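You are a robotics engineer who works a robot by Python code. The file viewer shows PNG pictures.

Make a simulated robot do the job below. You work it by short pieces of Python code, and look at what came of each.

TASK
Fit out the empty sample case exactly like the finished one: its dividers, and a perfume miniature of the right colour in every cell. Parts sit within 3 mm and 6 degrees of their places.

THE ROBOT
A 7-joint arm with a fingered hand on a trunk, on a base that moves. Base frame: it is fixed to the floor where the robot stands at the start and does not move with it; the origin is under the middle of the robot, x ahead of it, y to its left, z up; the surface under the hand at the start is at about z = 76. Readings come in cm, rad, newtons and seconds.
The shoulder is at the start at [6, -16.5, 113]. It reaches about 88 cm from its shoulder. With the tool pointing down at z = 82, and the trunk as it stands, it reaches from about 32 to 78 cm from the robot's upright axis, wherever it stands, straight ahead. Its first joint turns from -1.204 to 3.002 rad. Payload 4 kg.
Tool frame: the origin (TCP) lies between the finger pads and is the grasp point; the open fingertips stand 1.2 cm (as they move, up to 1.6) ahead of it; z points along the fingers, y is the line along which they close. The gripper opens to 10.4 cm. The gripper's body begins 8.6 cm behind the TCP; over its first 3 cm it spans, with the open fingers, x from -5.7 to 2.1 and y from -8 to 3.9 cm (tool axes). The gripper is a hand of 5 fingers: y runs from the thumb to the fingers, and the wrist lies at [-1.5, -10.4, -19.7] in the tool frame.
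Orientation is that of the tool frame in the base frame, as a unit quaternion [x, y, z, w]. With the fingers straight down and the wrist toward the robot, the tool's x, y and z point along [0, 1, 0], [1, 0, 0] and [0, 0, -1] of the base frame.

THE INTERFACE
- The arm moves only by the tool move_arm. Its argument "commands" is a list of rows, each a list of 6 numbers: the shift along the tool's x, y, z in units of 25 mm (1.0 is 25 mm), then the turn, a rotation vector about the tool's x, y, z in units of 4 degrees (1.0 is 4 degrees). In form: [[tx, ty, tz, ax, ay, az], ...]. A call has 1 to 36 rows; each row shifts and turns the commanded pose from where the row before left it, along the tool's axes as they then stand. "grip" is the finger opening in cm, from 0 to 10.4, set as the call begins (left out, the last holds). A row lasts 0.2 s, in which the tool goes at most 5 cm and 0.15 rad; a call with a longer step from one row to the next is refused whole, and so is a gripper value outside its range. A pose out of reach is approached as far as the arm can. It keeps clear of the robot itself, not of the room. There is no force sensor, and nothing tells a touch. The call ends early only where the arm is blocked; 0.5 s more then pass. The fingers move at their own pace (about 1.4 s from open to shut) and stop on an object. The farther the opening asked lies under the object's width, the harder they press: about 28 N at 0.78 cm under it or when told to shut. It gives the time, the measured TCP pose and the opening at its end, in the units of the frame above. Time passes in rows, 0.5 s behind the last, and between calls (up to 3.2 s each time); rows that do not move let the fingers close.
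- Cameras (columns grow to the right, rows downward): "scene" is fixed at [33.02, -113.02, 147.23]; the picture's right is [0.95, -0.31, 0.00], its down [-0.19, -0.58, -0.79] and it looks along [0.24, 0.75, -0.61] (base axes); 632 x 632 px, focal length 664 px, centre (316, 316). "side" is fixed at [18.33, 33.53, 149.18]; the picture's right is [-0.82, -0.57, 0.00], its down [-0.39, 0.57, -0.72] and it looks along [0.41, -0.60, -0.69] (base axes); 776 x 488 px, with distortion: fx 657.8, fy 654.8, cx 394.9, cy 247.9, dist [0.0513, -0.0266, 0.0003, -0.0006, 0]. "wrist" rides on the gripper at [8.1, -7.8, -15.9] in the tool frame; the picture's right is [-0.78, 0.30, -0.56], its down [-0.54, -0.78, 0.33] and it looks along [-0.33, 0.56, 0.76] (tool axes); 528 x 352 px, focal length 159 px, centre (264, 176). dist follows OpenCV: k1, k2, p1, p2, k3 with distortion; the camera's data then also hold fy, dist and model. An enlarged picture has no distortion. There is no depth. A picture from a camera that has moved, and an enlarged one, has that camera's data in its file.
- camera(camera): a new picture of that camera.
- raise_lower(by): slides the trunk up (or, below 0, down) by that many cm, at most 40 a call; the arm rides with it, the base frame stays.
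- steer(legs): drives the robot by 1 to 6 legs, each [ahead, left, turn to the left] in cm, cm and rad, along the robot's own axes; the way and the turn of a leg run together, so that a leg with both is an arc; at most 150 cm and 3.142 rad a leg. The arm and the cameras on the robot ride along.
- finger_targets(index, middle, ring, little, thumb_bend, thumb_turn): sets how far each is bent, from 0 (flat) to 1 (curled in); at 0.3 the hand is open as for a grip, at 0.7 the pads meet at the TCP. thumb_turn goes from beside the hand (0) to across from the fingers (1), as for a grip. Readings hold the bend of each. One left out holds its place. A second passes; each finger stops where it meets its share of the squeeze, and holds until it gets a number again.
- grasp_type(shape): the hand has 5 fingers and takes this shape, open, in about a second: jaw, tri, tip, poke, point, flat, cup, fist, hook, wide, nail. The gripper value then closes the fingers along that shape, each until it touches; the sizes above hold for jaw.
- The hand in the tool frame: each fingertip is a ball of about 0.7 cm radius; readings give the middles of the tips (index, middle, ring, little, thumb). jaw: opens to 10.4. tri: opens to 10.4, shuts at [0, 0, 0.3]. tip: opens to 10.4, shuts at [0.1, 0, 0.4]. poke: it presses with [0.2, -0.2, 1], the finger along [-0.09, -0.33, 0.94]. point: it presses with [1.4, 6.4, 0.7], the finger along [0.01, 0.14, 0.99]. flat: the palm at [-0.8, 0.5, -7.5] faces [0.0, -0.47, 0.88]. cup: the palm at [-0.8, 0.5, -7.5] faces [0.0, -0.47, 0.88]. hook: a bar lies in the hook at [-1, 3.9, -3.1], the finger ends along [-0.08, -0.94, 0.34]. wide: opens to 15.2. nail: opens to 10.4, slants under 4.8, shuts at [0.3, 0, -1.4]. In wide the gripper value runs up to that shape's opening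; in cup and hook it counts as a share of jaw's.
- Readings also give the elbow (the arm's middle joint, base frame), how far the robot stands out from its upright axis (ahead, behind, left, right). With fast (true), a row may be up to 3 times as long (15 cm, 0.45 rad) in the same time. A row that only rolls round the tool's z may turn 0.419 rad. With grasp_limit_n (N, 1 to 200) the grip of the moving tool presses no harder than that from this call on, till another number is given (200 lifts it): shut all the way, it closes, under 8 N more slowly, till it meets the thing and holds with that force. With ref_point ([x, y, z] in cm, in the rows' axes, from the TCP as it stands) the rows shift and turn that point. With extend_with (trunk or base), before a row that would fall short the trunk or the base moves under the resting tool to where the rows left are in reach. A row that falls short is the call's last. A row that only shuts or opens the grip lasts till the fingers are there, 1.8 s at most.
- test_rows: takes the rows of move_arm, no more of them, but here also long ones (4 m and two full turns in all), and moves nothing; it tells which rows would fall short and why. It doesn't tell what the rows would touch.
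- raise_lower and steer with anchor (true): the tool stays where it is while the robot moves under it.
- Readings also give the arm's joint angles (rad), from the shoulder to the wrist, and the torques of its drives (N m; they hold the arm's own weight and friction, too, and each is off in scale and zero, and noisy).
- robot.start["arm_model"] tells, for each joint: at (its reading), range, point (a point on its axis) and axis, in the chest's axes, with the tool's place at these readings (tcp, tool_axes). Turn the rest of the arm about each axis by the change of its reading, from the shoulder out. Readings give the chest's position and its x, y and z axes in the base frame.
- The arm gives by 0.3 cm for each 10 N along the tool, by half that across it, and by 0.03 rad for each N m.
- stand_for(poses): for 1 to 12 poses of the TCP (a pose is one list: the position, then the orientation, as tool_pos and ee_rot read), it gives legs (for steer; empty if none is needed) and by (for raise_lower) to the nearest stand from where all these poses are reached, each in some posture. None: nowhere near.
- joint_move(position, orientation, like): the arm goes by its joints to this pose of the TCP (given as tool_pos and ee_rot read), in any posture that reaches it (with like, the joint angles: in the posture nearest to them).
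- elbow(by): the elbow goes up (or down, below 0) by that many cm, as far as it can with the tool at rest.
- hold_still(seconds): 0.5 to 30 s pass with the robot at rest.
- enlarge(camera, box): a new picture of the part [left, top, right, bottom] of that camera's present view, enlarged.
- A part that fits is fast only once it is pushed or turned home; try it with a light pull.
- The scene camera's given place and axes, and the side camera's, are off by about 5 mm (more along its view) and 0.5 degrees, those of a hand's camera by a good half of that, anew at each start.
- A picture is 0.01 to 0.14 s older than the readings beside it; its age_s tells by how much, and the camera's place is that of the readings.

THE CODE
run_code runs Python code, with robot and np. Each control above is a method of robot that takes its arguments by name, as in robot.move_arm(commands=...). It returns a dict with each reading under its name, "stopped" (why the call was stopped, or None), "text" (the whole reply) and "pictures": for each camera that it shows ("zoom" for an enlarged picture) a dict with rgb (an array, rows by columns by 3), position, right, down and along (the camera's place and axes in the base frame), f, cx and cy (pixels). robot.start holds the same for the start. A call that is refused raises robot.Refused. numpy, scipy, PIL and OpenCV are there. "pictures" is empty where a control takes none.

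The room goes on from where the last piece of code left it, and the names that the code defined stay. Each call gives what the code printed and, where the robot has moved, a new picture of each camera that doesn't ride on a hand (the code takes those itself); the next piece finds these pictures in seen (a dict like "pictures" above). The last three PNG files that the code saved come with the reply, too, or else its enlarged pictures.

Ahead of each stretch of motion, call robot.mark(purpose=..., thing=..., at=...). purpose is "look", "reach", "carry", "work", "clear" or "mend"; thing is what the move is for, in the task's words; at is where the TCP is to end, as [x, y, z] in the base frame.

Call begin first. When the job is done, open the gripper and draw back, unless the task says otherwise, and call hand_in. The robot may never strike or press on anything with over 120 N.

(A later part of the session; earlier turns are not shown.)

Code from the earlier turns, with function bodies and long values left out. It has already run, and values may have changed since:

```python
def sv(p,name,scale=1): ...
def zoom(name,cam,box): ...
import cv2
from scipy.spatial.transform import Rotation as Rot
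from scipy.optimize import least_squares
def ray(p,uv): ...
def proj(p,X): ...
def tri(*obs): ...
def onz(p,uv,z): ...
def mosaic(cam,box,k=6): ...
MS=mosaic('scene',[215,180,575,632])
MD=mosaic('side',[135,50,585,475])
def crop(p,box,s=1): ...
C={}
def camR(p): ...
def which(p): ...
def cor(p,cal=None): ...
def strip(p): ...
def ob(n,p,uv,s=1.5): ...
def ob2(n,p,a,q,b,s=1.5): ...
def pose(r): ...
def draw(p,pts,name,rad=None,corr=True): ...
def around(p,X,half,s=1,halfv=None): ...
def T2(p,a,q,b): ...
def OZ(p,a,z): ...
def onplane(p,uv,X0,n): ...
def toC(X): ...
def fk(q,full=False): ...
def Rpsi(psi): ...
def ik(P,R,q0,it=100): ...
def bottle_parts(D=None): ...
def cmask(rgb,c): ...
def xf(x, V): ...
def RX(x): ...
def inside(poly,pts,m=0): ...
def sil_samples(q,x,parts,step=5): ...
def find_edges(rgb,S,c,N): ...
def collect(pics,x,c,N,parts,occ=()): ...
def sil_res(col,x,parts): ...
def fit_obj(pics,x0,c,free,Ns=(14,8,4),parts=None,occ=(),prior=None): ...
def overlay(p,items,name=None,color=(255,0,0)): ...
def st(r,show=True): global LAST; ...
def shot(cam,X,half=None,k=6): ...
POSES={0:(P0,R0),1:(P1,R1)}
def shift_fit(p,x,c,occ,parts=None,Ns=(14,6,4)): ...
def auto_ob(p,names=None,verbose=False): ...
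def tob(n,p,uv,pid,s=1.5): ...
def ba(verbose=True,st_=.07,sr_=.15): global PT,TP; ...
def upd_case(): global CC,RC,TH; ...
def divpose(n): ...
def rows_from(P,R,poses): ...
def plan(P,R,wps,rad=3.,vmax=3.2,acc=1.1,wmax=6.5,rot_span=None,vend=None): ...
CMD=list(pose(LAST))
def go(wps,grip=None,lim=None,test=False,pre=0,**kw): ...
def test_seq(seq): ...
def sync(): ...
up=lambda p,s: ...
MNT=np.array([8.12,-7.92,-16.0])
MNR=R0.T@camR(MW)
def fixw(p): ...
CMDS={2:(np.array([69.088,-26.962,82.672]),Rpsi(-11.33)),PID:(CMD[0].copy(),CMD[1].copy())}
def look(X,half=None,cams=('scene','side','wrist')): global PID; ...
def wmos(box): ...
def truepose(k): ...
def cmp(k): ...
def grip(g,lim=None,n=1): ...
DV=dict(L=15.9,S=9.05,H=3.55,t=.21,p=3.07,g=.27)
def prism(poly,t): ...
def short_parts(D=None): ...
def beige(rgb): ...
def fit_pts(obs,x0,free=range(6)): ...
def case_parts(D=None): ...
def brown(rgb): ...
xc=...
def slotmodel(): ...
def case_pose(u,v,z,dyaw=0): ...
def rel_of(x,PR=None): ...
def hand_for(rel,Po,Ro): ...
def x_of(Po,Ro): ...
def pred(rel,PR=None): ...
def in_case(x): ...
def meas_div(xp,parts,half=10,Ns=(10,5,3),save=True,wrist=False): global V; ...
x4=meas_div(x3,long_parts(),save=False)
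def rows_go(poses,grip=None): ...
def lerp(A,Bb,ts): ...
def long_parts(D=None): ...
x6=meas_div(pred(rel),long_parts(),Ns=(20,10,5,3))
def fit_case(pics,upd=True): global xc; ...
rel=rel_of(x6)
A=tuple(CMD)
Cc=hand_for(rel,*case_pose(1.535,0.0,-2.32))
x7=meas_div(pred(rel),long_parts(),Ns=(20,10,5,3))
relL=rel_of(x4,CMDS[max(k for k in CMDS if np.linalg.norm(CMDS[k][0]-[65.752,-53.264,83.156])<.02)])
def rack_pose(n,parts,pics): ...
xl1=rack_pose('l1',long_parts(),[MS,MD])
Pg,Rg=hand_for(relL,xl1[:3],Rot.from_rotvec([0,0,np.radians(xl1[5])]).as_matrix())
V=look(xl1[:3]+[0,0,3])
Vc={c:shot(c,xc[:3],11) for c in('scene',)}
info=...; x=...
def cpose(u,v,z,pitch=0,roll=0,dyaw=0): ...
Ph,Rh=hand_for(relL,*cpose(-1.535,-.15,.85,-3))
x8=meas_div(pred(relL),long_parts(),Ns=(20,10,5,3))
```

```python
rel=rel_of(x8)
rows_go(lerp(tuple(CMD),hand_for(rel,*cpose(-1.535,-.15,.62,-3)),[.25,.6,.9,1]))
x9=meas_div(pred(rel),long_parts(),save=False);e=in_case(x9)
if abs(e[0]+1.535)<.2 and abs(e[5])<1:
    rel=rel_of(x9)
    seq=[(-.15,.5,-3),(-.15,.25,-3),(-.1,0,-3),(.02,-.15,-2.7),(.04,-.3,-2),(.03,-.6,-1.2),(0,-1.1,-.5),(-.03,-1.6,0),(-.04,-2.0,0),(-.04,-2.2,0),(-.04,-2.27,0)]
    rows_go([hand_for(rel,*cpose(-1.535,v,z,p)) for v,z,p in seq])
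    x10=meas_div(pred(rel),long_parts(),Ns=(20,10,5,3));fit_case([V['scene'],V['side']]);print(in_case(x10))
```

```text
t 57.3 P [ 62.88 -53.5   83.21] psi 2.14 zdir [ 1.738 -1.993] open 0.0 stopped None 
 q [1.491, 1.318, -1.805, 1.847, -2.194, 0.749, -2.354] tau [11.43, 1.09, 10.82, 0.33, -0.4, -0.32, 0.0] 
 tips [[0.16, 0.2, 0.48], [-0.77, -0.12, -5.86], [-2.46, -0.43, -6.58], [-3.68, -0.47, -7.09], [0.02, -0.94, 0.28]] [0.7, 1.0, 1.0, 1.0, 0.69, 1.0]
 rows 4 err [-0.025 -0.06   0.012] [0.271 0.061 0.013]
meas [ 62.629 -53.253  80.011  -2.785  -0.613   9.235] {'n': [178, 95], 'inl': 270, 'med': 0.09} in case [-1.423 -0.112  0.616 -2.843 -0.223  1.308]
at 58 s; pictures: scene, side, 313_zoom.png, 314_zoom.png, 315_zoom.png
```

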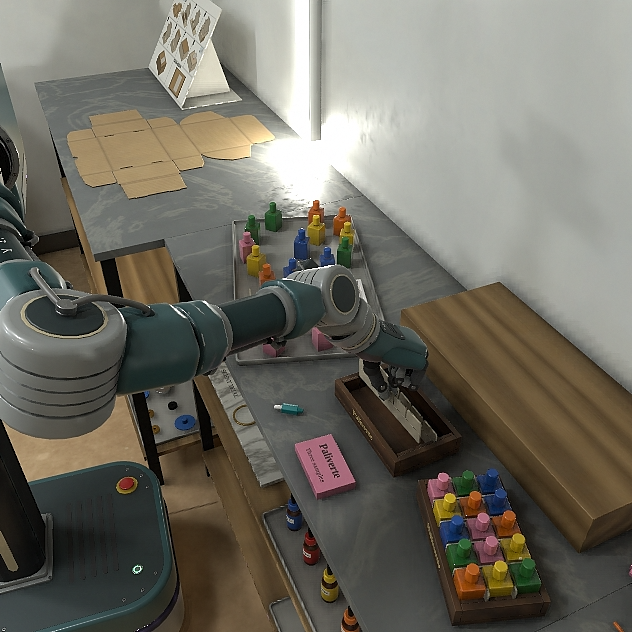

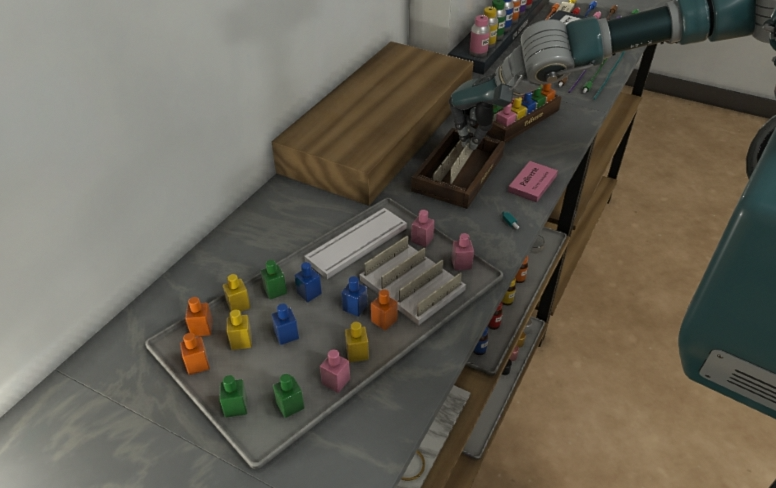

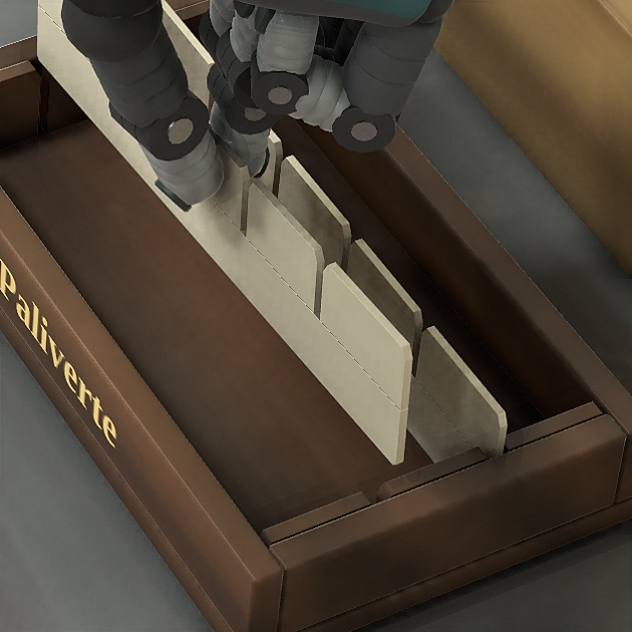

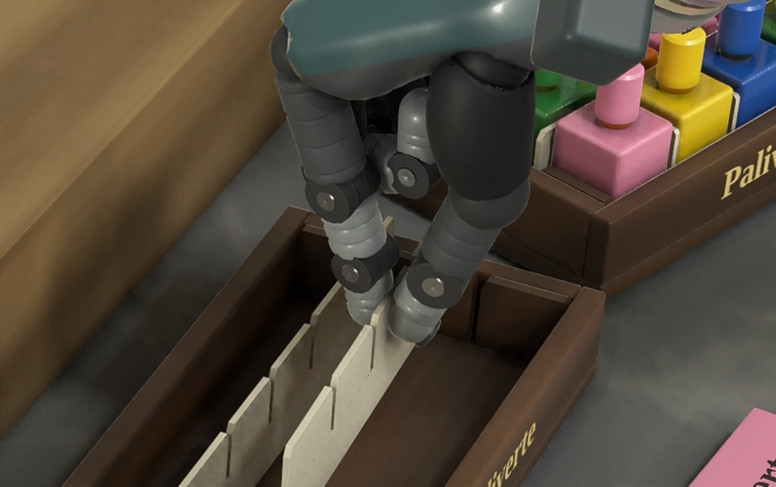

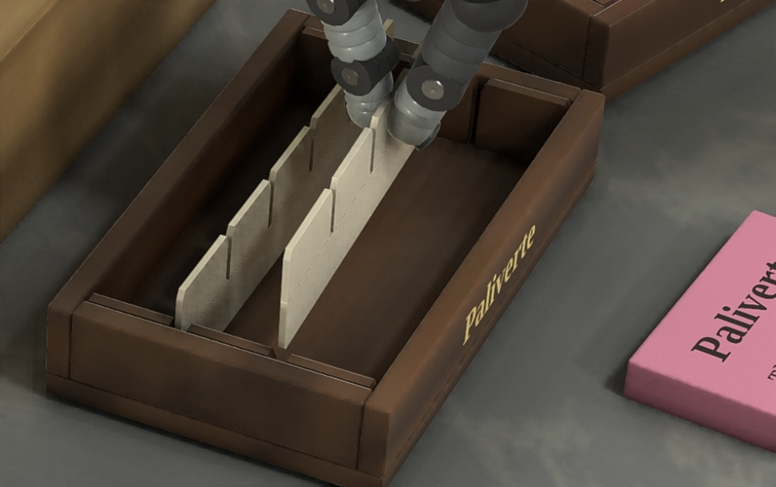

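```python
x9b=meas_div(x9,long_parts(),save=False);e=in_case(x9b)
if abs(e[0]+1.535)<.25 and abs(e[5])<2.5:
    rel=rel_of(x9b)
    seq=[(-.15,.58,-3),(-.15,.5,-3),(-.15,.25,-3),(-.1,0,-3),(.02,-.15,-2.7),(.04,-.3,-2),(.03,-.6,-1.2),(0,-1.1,-.5),(-.03,-1.6,0),(-.04,-2.0,0),(-.04,-2.2,0),(-.04,-2.27,0)]
    rows_go([hand_for(rel,*cpose(-1.535,v,z,p,0,-.2)) for v,z,p in seq])
    x10=meas_div(pred(rel),long_parts(),Ns=(20,10,5,3));fit_case([V['scene'],V['side']]);print(in_case(x10))
```

```text
meas [ 62.628 -53.251  80.008  -2.79   -0.62    9.239] {'n': [180, 95], 'inl': 270, 'med': 0.1} in case [-1.425 -0.11   0.613 -2.849 -0.229  1.313]
t 61.0 P [ 62.84 -53.49  80.25] psi 0.64 zdir [1.294 0.493] open 0.0 stopped None 
 q [1.422, 1.299, -1.813, 1.801, -2.222, 0.672, -2.293] tau [10.99, 2.17, 10.16, 0.73, -0.31, -0.39, -0.07] 
 tips [[0.16, 0.2, 0.48], [-0.77, -0.12, -5.86], [-2.46, -0.43, -6.58], [-3.68, -0.47, -7.09], [0.02, -0.94, 0.28]] [0.7, 1.0, 1.0, 1.0, 0.69, 1.0]
 rows 12 err [ 0.029  0.059 -0.049] [-0.001 -0.103  0.095]
meas [ 62.706 -53.255  77.139  -0.472  -4.092   7.546] {'n': [103, 61], 'inl': 135, 'med': 0.3} in case [-1.347 -0.124 -2.256 -1.032 -3.988 -0.38 ]
case [ 64.024 -52.949  79.395   0.      0.      7.898] {'n': [186, 231], 'inl': 411, 'med': 0.2} moved [ 0.    -0.003 -0.028]
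[-1.347 -0.122 -2.256 -1.03  -3.989 -0.353]
at 62 s; pictures: scene, side, a.png, b.png
```

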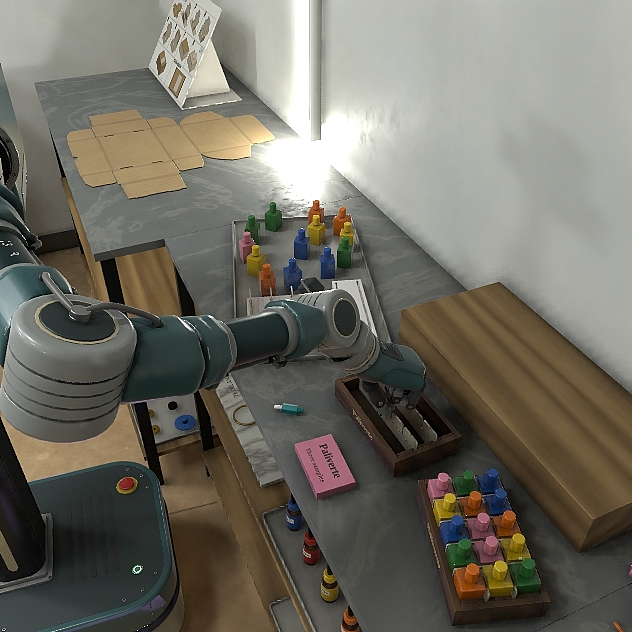

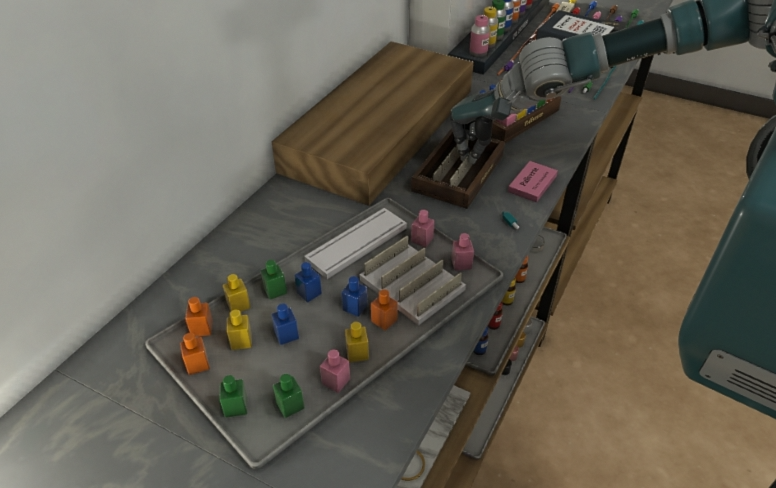

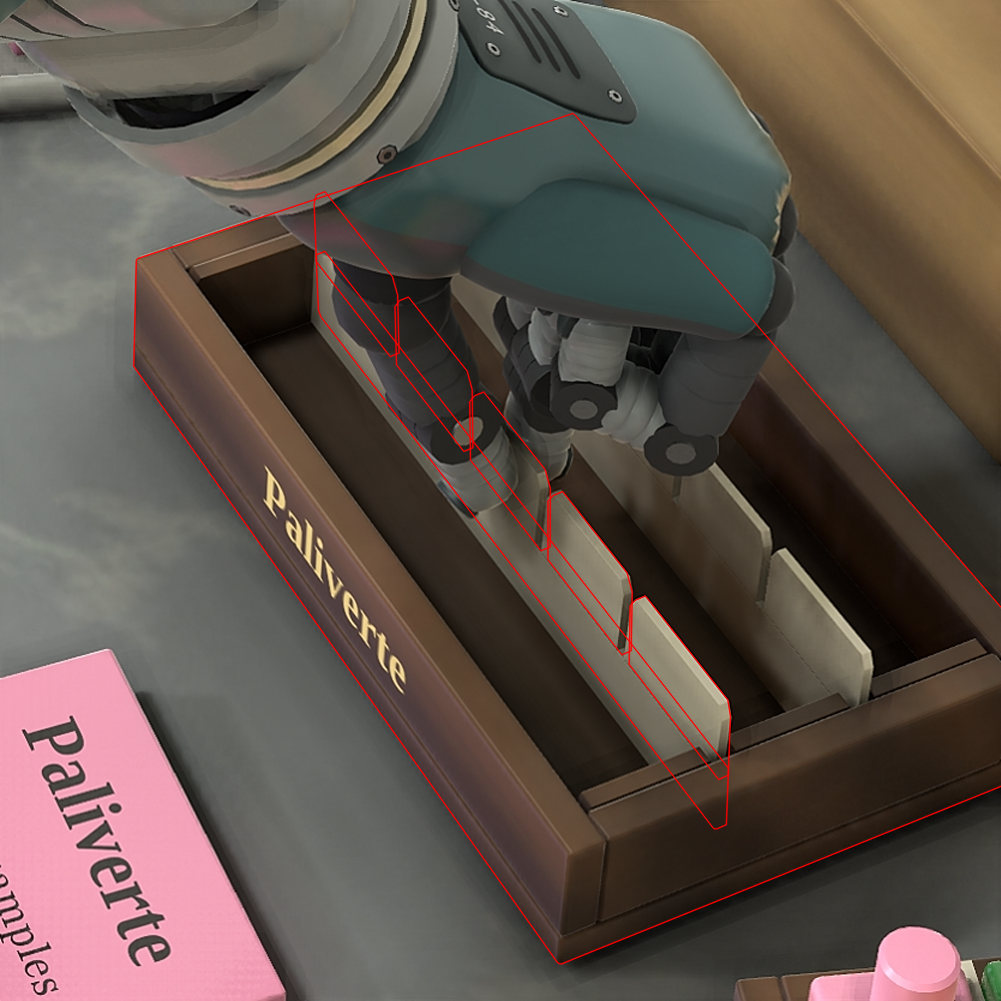

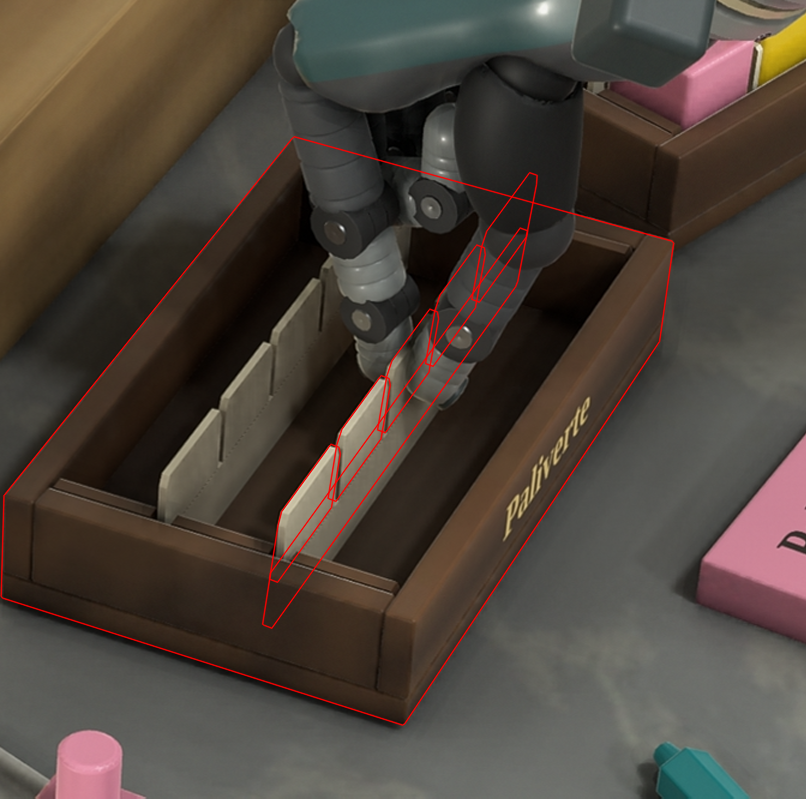

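```python
x,info,_=fit_obj([V['scene'],V['side']],x_of(*case_pose(-1.535,0,-2.27)),beige,list(range(6)),Ns=(4,3),parts=long_parts(),prior=[.02,.1,.1,1,.3,.1]);print('l1',in_case(x),info)
XS={n:rack_pose(n,short_parts(),[MS,MD]) for n in('s1','s2','s3','s4')}
overlay(C['dd'],[(x,short_parts()) for x in XS.values()],'a.png')
# usual way a divider hangs in the pinch: 4 deg lean, 5 deg twist, held 0.7 under its top
Rr=Rpsi(0).T@Rot.from_rotvec(np.radians([0,4,0])).as_matrix()@Rot.from_rotvec([0,0,np.radians(5.5)]).as_matrix()
relS=(np.array([.3,-.15,.36])-Rr@[0,0,2.85],Rr);print(relS,rel,relL)
def rack_hand(n):
    x=XS[n];top=xf(x,np.array([0,0,2.85]))
    return hand_for(relS,top-[0,0,2.85],Rot.from_rotvec([0,0,np.radians(x[5])]).as_matrix())
print([rack_hand(n)[0] for n in XS])
```

```text
l1 [-1.542  0.008 -2.37  -0.258  0.116  0.018] {'n': [85, 53], 'inl': 136, 'med': 0.19}
s1 [ 49.702 -23.312  76.56    0.      0.    -11.374] [ 49.687 -23.288  76.521   0.      0.069 -11.16 ] {'n': [5, 64], 'inl': 65, 'med': 0.27}
s2 [ 53.314 -24.02   76.571   0.      0.    -11.463] [ 53.352 -24.031  76.528   0.     -0.677 -11.085] {'n': [14, 63], 'inl': 74, 'med': 0.3}
s3 [ 56.928 -24.759  76.579   0.      0.    -11.077] [ 56.916 -24.683  76.553   0.      0.286 -11.224] {'n': [68, 56], 'inl': 121, 'med': 0.24}
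s4 [ 60.55  -25.477  76.584   0.      0.    -11.276] [ 60.596 -25.443  76.577   0.     -0.893 -11.109] {'n': [66, 82], 'inl': 143, 'med': 0.17}
(array([ 0.3  , -0.349,  3.203]), array([[ 0.096,  0.995,  0.   ],
       [ 0.993, -0.096,  0.07 ],
       [ 0.069, -0.007, -0.998]])) (array([ 0.328, -0.365,  3.17 ]), array([[ 0.125,  0.992,  0.008],
       [ 0.992, -0.125,  0.021],
       [ 0.022,  0.006, -1.   ]])) (array([ 0.366, -0.363,  3.209]), array([[ 0.093,  0.996,  0.015],
       [ 0.988, -0.094,  0.126],
       [ 0.127,  0.003, -0.992]]))
[array([ 49.724, -23.611,  79.74 ]), array([ 53.352, -24.354,  79.747]), array([ 56.963, -25.006,  79.773]), array([ 60.585, -25.766,  79.797])]
at 62 s; pictures: a.png
```

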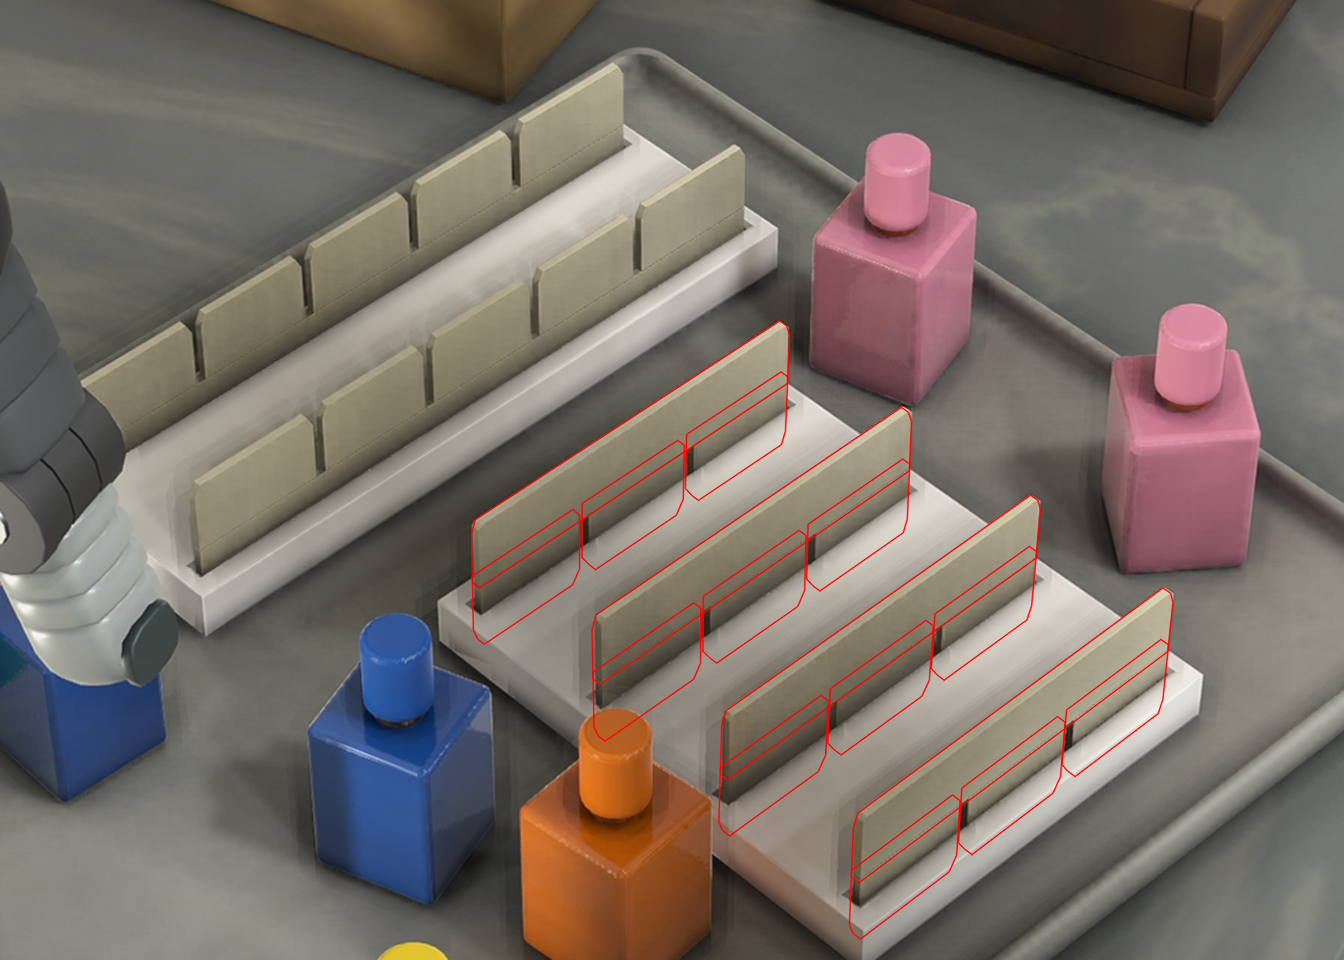

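```python
def leave_to(Pg,Rg,zc,thing,opening,shift=(0,-.2,0),rise=None,top=None,**kw):
    robot.mark(purpose='clear',thing=HELD,at=[float(v) for v in CMD[0]])
    grip(opening)
    robot.mark(purpose='reach',thing=thing,at=[float(v) for v in Pg])
    P=CMD[0]+CMD[1]@np.array(shift,float)
    wps=[P+[0,0,.35],[P[0],P[1],zc],[Pg[0],Pg[1],top or zc],(Pg,Rg)]
    a=dict(rad=[.3,(zc-P[2]-(rise or 1.8),6),(6,(top or zc)-Pg[2]-(rise or 1.8))],rot_span=(3,4),vend=(1.5,.9));a.update(kw)
    return go(wps,**a)
HELD='long divider'
Pg,Rg=rack_hand('s4')
r=leave_to(Pg,Rg,85.5,'short divider',1.1,rad=[.3,(3.4,6),(2.8,3.2)])
V=look(XS['s4'][:3]+[0,0,3])
for c,n in zip(V,'abc'): sv(up(V[c],1.2),n+'.png')
```

```text
t 63.0 P [ 62.83 -53.47  80.23] psi 0.64 zdir [1.132 0.493] open 1.39 stopped None 
 q [1.422, 1.299, -1.813, 1.801, -2.222, 0.672, -2.293] tau [11.2, 2.46, 10.37, 0.64, -0.42, -0.41, -0.03] 
 tips [[0.14, 1.27, 0.33], [-0.92, -0.3, -4.93], [-2.54, -0.77, -5.7], [-3.58, -0.74, -6.29], [0.02, -1.43, 0.3]] [0.65, 0.94, 0.96, 0.97, 0.65, 1.0]
Traceback (most recent call last):
  File "code46", line 12, in <module>
    r=leave_to(Pg,Rg,85.5,'short divider',1.1,rad=[.3,(3.4,6),(2.8,3.2)])
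  File "code46", line 9, in leave_to
    return go(wps,**a)
  File "code18", line 50, in go
    poses=[(CMD[0],CMD[1])]*pre+plan(CMD[0],CMD[1],wps,**kw);rows=rows_from(CMD[0],CMD[1],poses)
                                ~~~~^^^^^^^^^^^^^^^^^^^^^^^^
  File "code18", line 24, in plan
    rads=rad if np.ndim(rad) else [rad]*len(pts)
                ~~~~~~~^^^^^
ValueError: setting an array element with a sequence. The requested array has an inhomogeneous shape after 1 dimensions. The detected shape was (3,) + inhomogeneous part.
at 63 s; pictures: scene, side
```

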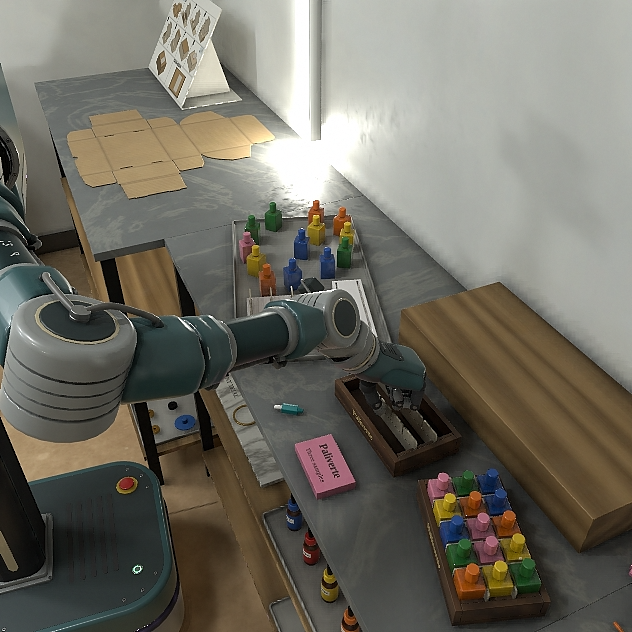

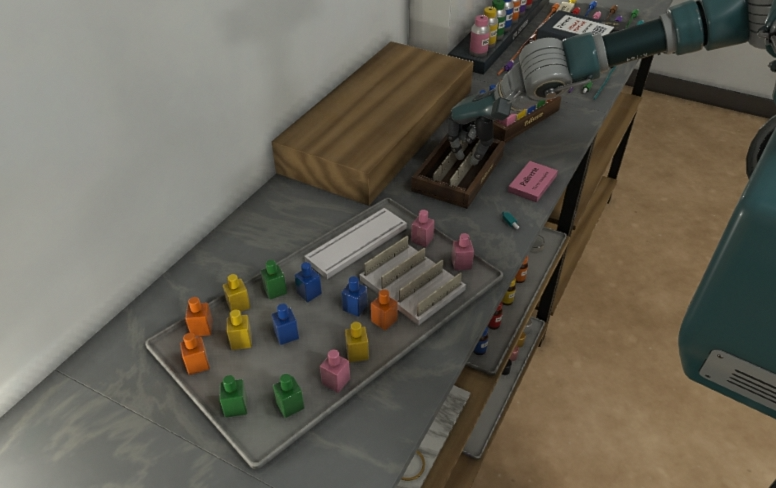

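```python
def reach_path(Pg,Rg,zc,shift=(0,-.2,0),top=None,rise=1.8,drop=1.8,wide=(6,6),**kw):
    P=CMD[0]+CMD[1]@np.array(shift,float);top=top or zc
    wps=[P+[0,0,.35],[P[0],P[1],zc],[Pg[0],Pg[1],top],(Pg,Rg)]
    a=dict(rad=[(.3,.3),(zc-P[2]-rise,wide[0]),(wide[1],top-Pg[2]-drop)],rot_span=(3,4),vend=(1.5,.9));a.update(kw)
    return wps,a
wps,a=reach_path(Pg,Rg,85.5,wide=(6,3))
pp=plan(CMD[0],CMD[1],wps,**a);print(np.array([p[0] for p in pp]))
r=go(wps,**a)
V=look(XS['s4'][:3]+[0,0,3])
for c,n in zip(V,'abc'): sv(up(V[c],1.2),n+'.png')
```

```text
[[ 62.627 -53.551  80.759]
 [ 62.611 -53.551  82.23 ]
 [ 62.606 -53.471  83.59 ]
 [ 62.555 -52.776  84.503]
 [ 62.454 -51.39   85.113]
 [ 62.307 -49.379  85.432]
 [ 62.113 -46.713  85.5  ]
 [ 61.891 -43.674  85.5  ]
 [ 61.67  -40.634  85.5  ]
 [ 61.448 -37.594  85.5  ]
 [ 61.226 -34.554  85.5  ]
 [ 61.017 -31.685  85.5  ]
 [ 60.856 -29.482  85.5  ]
 [ 60.743 -27.932  85.413]
 [ 60.657 -26.75   84.785]
 [ 60.605 -26.031  83.572]
 [ 60.586 -25.776  82.011]
 [ 60.585 -25.766  80.985]
 [ 60.585 -25.766  80.146]
 [ 60.585 -25.766  79.797]]
t 67.5 P [ 60.57 -25.77  79.78] psi -16.84 zdir [ 3.772 -1.049] open 1.37 stopped None 
 q [1.365, 0.611, -1.798, 1.986, -2.581, 1.491, -1.293] tau [15.06, 0.68, 9.49, 1.11, -0.7, 0.26, -0.06] 
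 tips [[0.14, 1.27, 0.33], [-0.92, -0.3, -4.73], [-2.52, -0.73, -5.57], [-3.63, -0.75, -6.15], [0.02, -1.43, 0.3]] [0.65, 0.93, 0.95, 0.97, 0.65, 1.0]
 rows 20 err [-0.015 -0.004 -0.017] [ 0.108  0.054 -0.221]
at 68 s; pictures: scene, side, a.png, b.png, c.png
```

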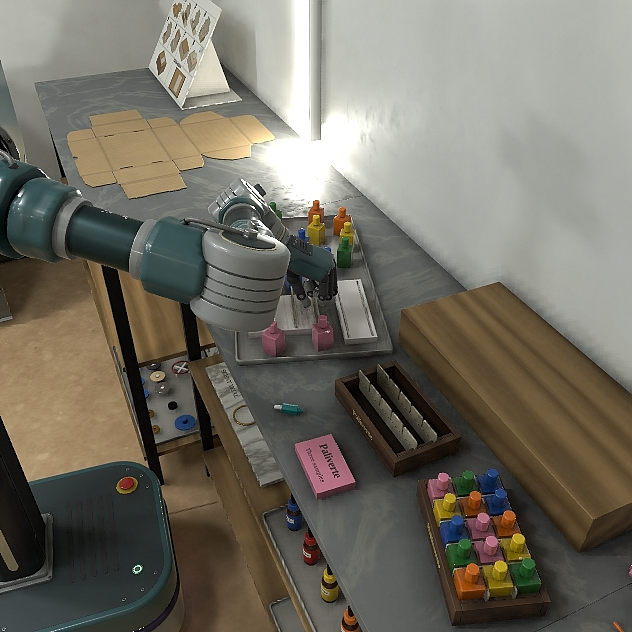

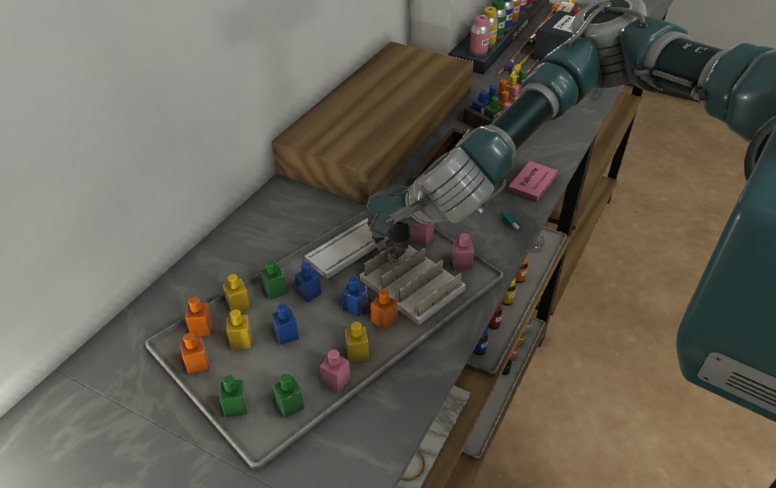

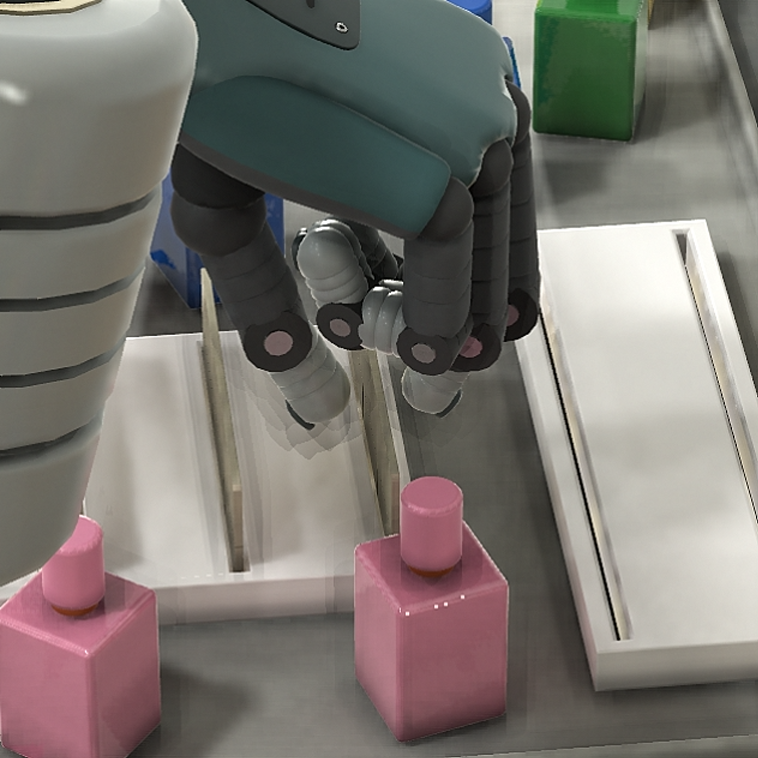

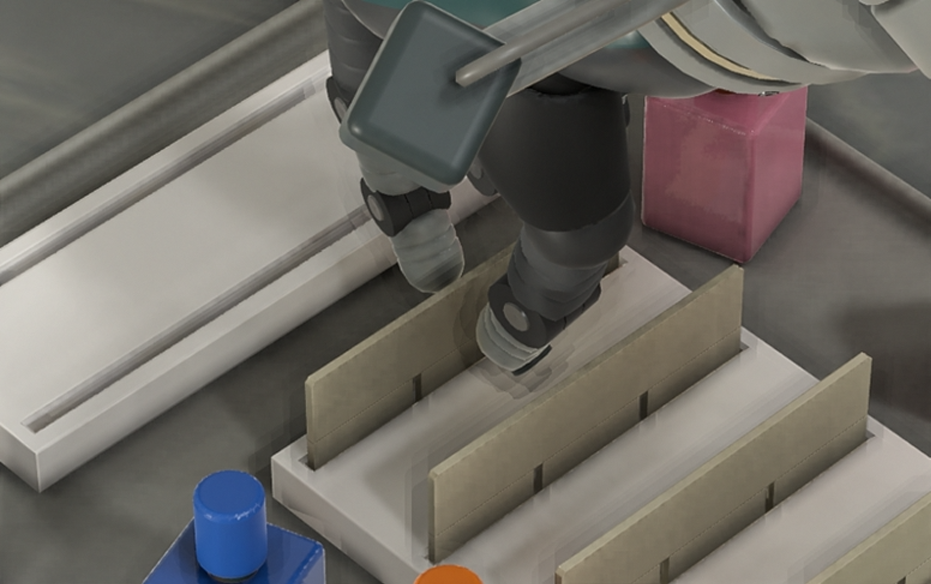

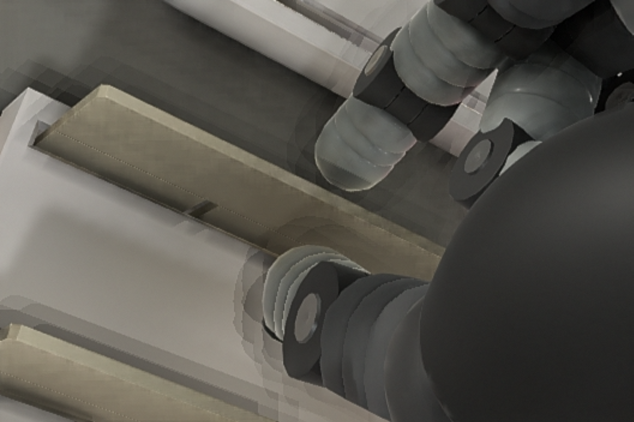

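```python
def beige(rgb):
    hsv=cv2.cvtColor(np.ascontiguousarray(rgb,np.float32)/255,cv2.COLOR_RGB2HSV)
    return np.clip((19-np.abs(hsv[...,0]-52))/4+.5,0,1)*np.clip((hsv[...,1]-.125)/.03+.5,0,1)*np.clip((.40-hsv[...,1])/.06+.5,0,1)*np.clip((hsv[...,2]-.25)/.06+.5,0,1)
Sc=shot('scene',xc[:3],11);fit_case([Sc])
XL=[]
for u in(-1.535,1.535):
    x,info,_=fit_obj([Sc],x_of(*case_pose(u,0,-2.32)),beige,[0,1,4,5],Ns=(5,3),parts=long_parts(),prior=[.03,.1,.1,1,.5,.1]);print(in_case(x),info);XL.append(x)
overlay(up(Sc,1.3),[(x,long_parts()) for x in XL],'c.png')
def carry_short(v):
    Ph,Rh=hand_for(relS,*cpose(0,v,1.85,0,0,-90))
    wps=[CMD[0]+[0,0,9.5],Ph+[0,0,3.5],(Ph,Rh)];a=dict(rad=[(5.5,5),(7,3)],rot_span=(7,2),vmax=2.8,acc=.8)
    return Ph,Rh,wps,a
Ph,Rh,wps,a=carry_short(-4.63);go(wps,test=True,**a)
print(np.array([p[0] for p in plan(CMD[0],CMD[1],wps,**a)]))
```

```text
case [ 64.023 -52.945  79.395   0.      0.      7.921] {'n': [433], 'inl': 430, 'med': 0.22} moved [-0.     0.004  0.022]
[-1.577  0.016 -2.32  -0.011 -0.081 -0.032] {'n': [189], 'inl': 185, 'med': 0.07}
[ 1.527 -0.085 -2.32   0.044  0.317 -0.004] {'n': [122], 'inl': 118, 'med': 0.09}
24 every row is in reach
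fingertips at the last pose, as now bent (base frame): [[64.5, -59.0, 84.1], [63.4, -57.1, 89.1], [61.8, -56.7, 89.9], [60.7, -56.6, 90.6], [64.3, -56.3, 84.0]]
[[ 60.585 -25.766  80.188]
 [ 60.585 -25.766  81.359]
 [ 60.585 -25.766  83.287]
 [ 60.595 -25.851  85.11 ]
 [ 60.639 -26.217  86.589]
 [ 60.716 -26.87   87.707]
 [ 60.827 -27.802  88.498]
 [ 60.973 -29.036  88.962]
 [ 61.153 -30.555  89.092]
 [ 61.4   -32.638  89.01 ]
 [ 61.712 -35.268  88.9  ]
 [ 62.006 -37.749  88.796]
 [ 62.287 -40.124  88.697]
 [ 62.565 -42.464  88.599]
 [ 62.845 -44.829  88.5  ]
 [ 63.136 -47.288  88.398]
 [ 63.45  -49.934  88.287]
 [ 63.739 -52.369  88.135]
 [ 63.979 -54.399  87.803]
 [ 64.167 -55.978  87.263]
 [ 64.292 -57.039  86.524]
 [ 64.358 -57.593  85.552]
 [ 64.367 -57.668  84.738]
 [ 64.367 -57.668  84.464]]
at 68 s; pictures: scene, side, c.png
```

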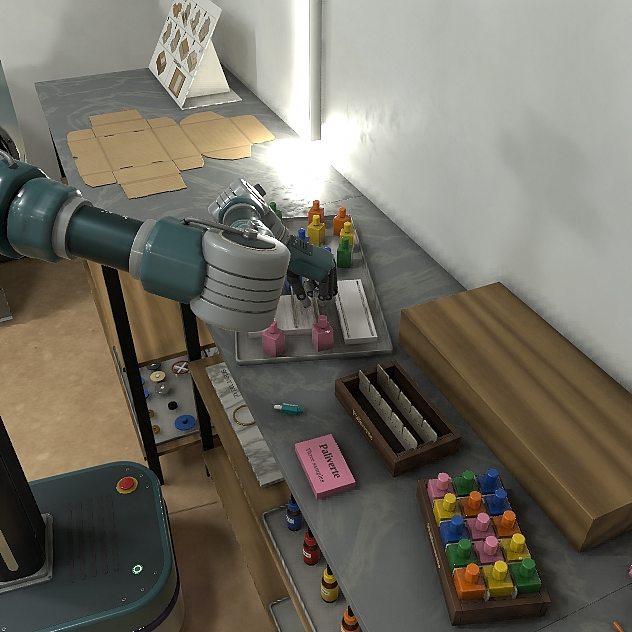

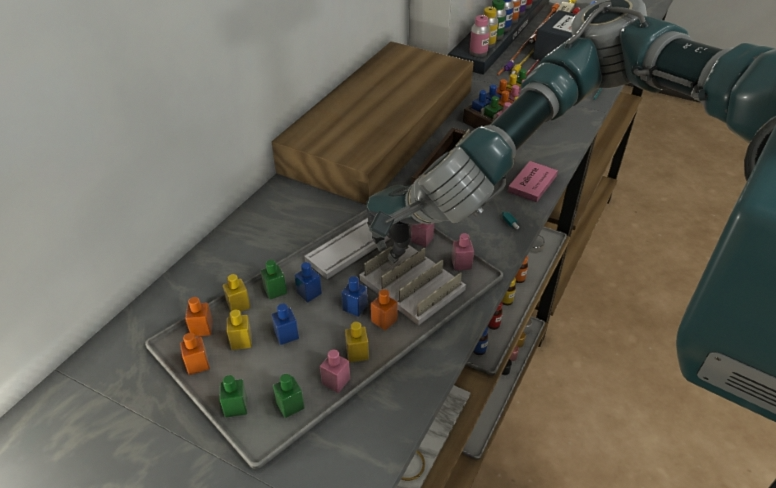

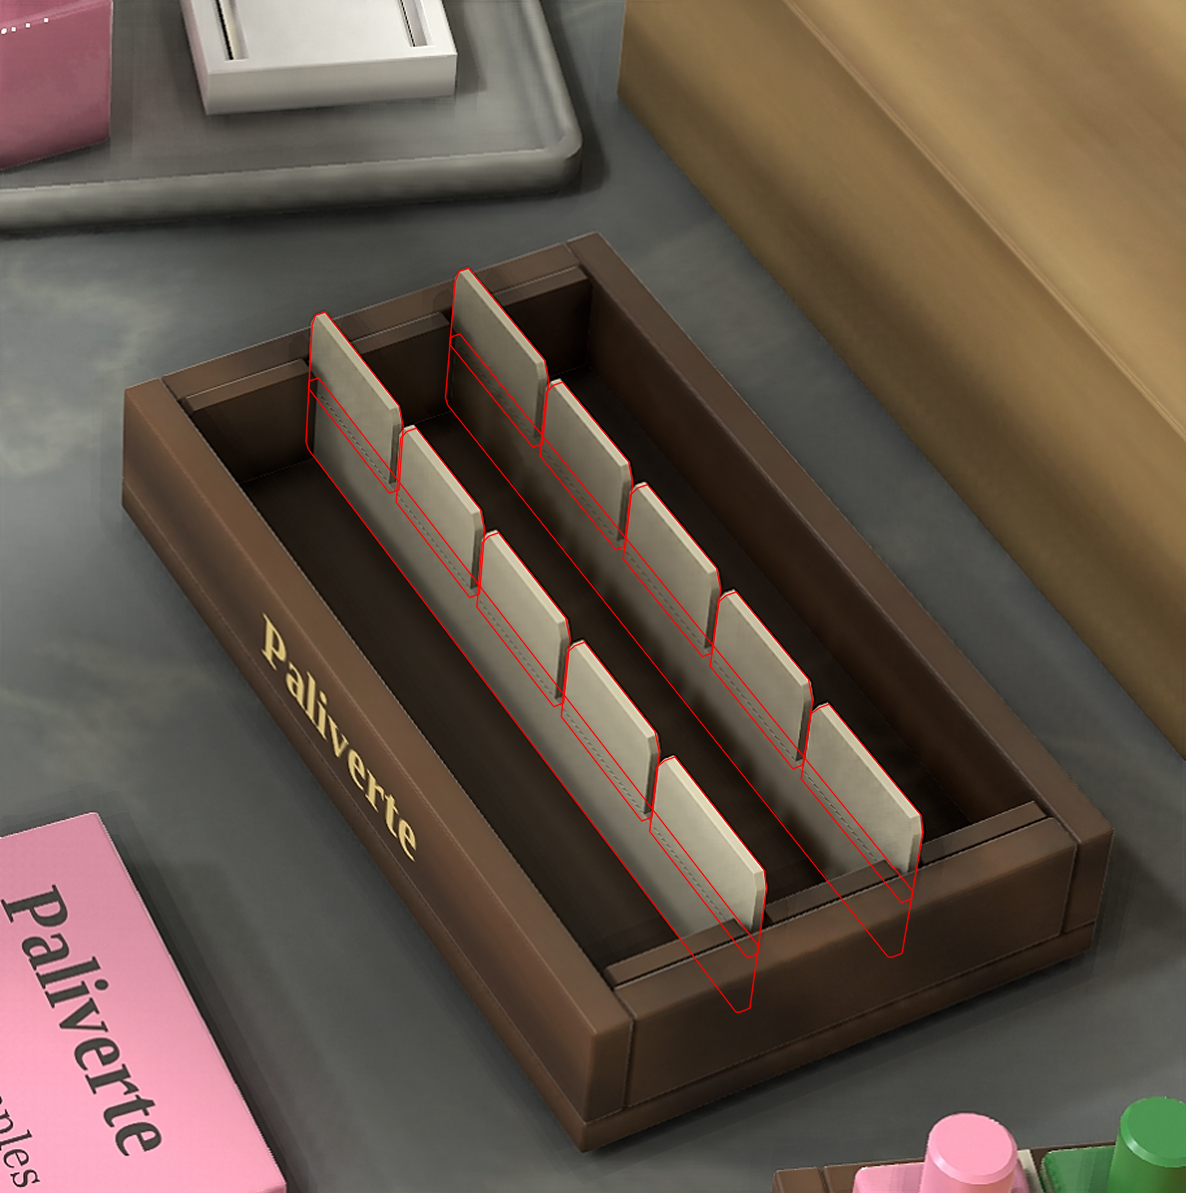

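```python
def wrist_pnp(W,statics,Ns=(16,8,4,3),verbose=True):
    """corrects the hand pose of this wrist picture from things that stand still; returns corrected picture and pose"""
    P,R=CMDS[W['pid']];Pm,Rm=POSES[W['pid']];P=(P+Pm)/2;R=Rm
    def mk(d):
        Pn=P+d[:3];Rn=Rot.from_rotvec(np.radians(d[3:])).as_matrix()@R;Rc=Rn@MNR
        return dict(W,position=Pn+Rn@MNT,right=Rc[:,0],down=Rc[:,1],along=Rc[:,2]),Pn,Rn
    d=np.zeros(6);sg=np.array([.1]*3+[.15]*3)
    for N in Ns:
        p=mk(d)[0];cols=[(collect([p],x,c,N,parts),x,parts) for x,c,parts in statics]
        def f(d):
            q=cor(mk(d)[0])
            return np.concatenate([sil_res([(q,S,E) for _,S,E in col],x,parts) for col,x,parts in cols]+[d/sg*2])
        s=least_squares(f,d,loss='cauchy',f_scale=max(1.5,N/4));d=s.x
    p,Pn,Rn=mk(d)
    if verbose:print('pnp',d,[sum(len(c[1]) for c in col) for col,_,_ in cols],'med',np.median(np.abs(s.fun)).round(2),'true-cmd',Pn-CMDS[W['pid']][0])
    return p,(Pn,Rn)
grip(0.05,6);st(robot.hold_still(seconds=.5))
HELD='short divider'
robot.mark(purpose='carry',thing='short divider',at=[float(v) for v in Ph-[0,0,4.15]])
r=go(wps,**a)
xp=pred(relS);V=look(xp[:3]+[0,0,1],8,cams=('scene','side'));V['wrist']=wmos([150,130,340,290])
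V['wrist'],TP_=wrist_pnp(V['wrist'],[(xc,brown,case_parts())])
for c,n in zip(V,'abc'): overlay(up(V[c],1.2),[(xp,short_parts()),(xc,case_parts())],n+'.png')
```

```text
t 69.1 P [ 60.58 -25.75  79.82] psi -16.84 zdir [ 3.772 -1.049] open 0.0 stopped None 
 q [1.365, 0.611, -1.798, 1.986, -2.581, 1.491, -1.295] tau [14.54, 1.17, 8.87, 1.03, -0.82, 0.26, -0.02] 
 tips [[0.15, 0.54, 0.34], [-0.95, -0.29, -4.81], [-2.47, -0.7, -5.66], [-3.71, -0.76, -6.26], [0.12, -0.65, 0.36]] [0.69, 0.94, 0.96, 0.97, 0.7, 1.0]
t 69.6 P [ 60.57 -25.75  79.81] psi -16.84 zdir [ 3.772 -1.049] open 0.0 stopped None 
 q [1.365, 0.611, -1.798, 1.986, -2.581, 1.491, -1.295] tau [15.01, 0.94, 9.26, 1.35, -0.71, 0.29, -0.06] 
 tips [[0.18, 0.52, 0.44], [-0.88, -0.23, -5.28], [-2.5, -0.71, -6.08], [-3.59, -0.75, -6.69], [-0.03, -0.59, 0.36]] [0.68, 0.97, 0.99, 1.0, 0.7, 1.0]
t 74.8 P [ 64.42 -57.83  84.36] psi -87.26 zdir [ 0.44  -3.999] open 0.0 stopped None 
 q [1.408, 0.946, -1.632, 1.562, -2.265, 1.782, -0.99] tau [14.85, 2.65, 9.15, 0.67, -0.72, 0.55, -0.01] 
 tips [[0.18, 0.52, 0.44], [-0.85, -0.22, -5.96], [-2.55, -0.48, -6.48], [-3.73, -0.58, -7.13], [-0.03, -0.59, 0.36]] [0.68, 1.0, 1.0, 1.0, 0.7, 1.0]
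 rows 24 err [ 0.053 -0.162 -0.104] [-0.008 -0.248  0.34 ]
pnp [-0.097  0.226 -0.025 -0.084  0.058 -0.127] [223] med 0.22 true-cmd [-0.056  0.155 -0.077]
at 75 s; pictures: scene, side, a.png, b.png, c.png
```

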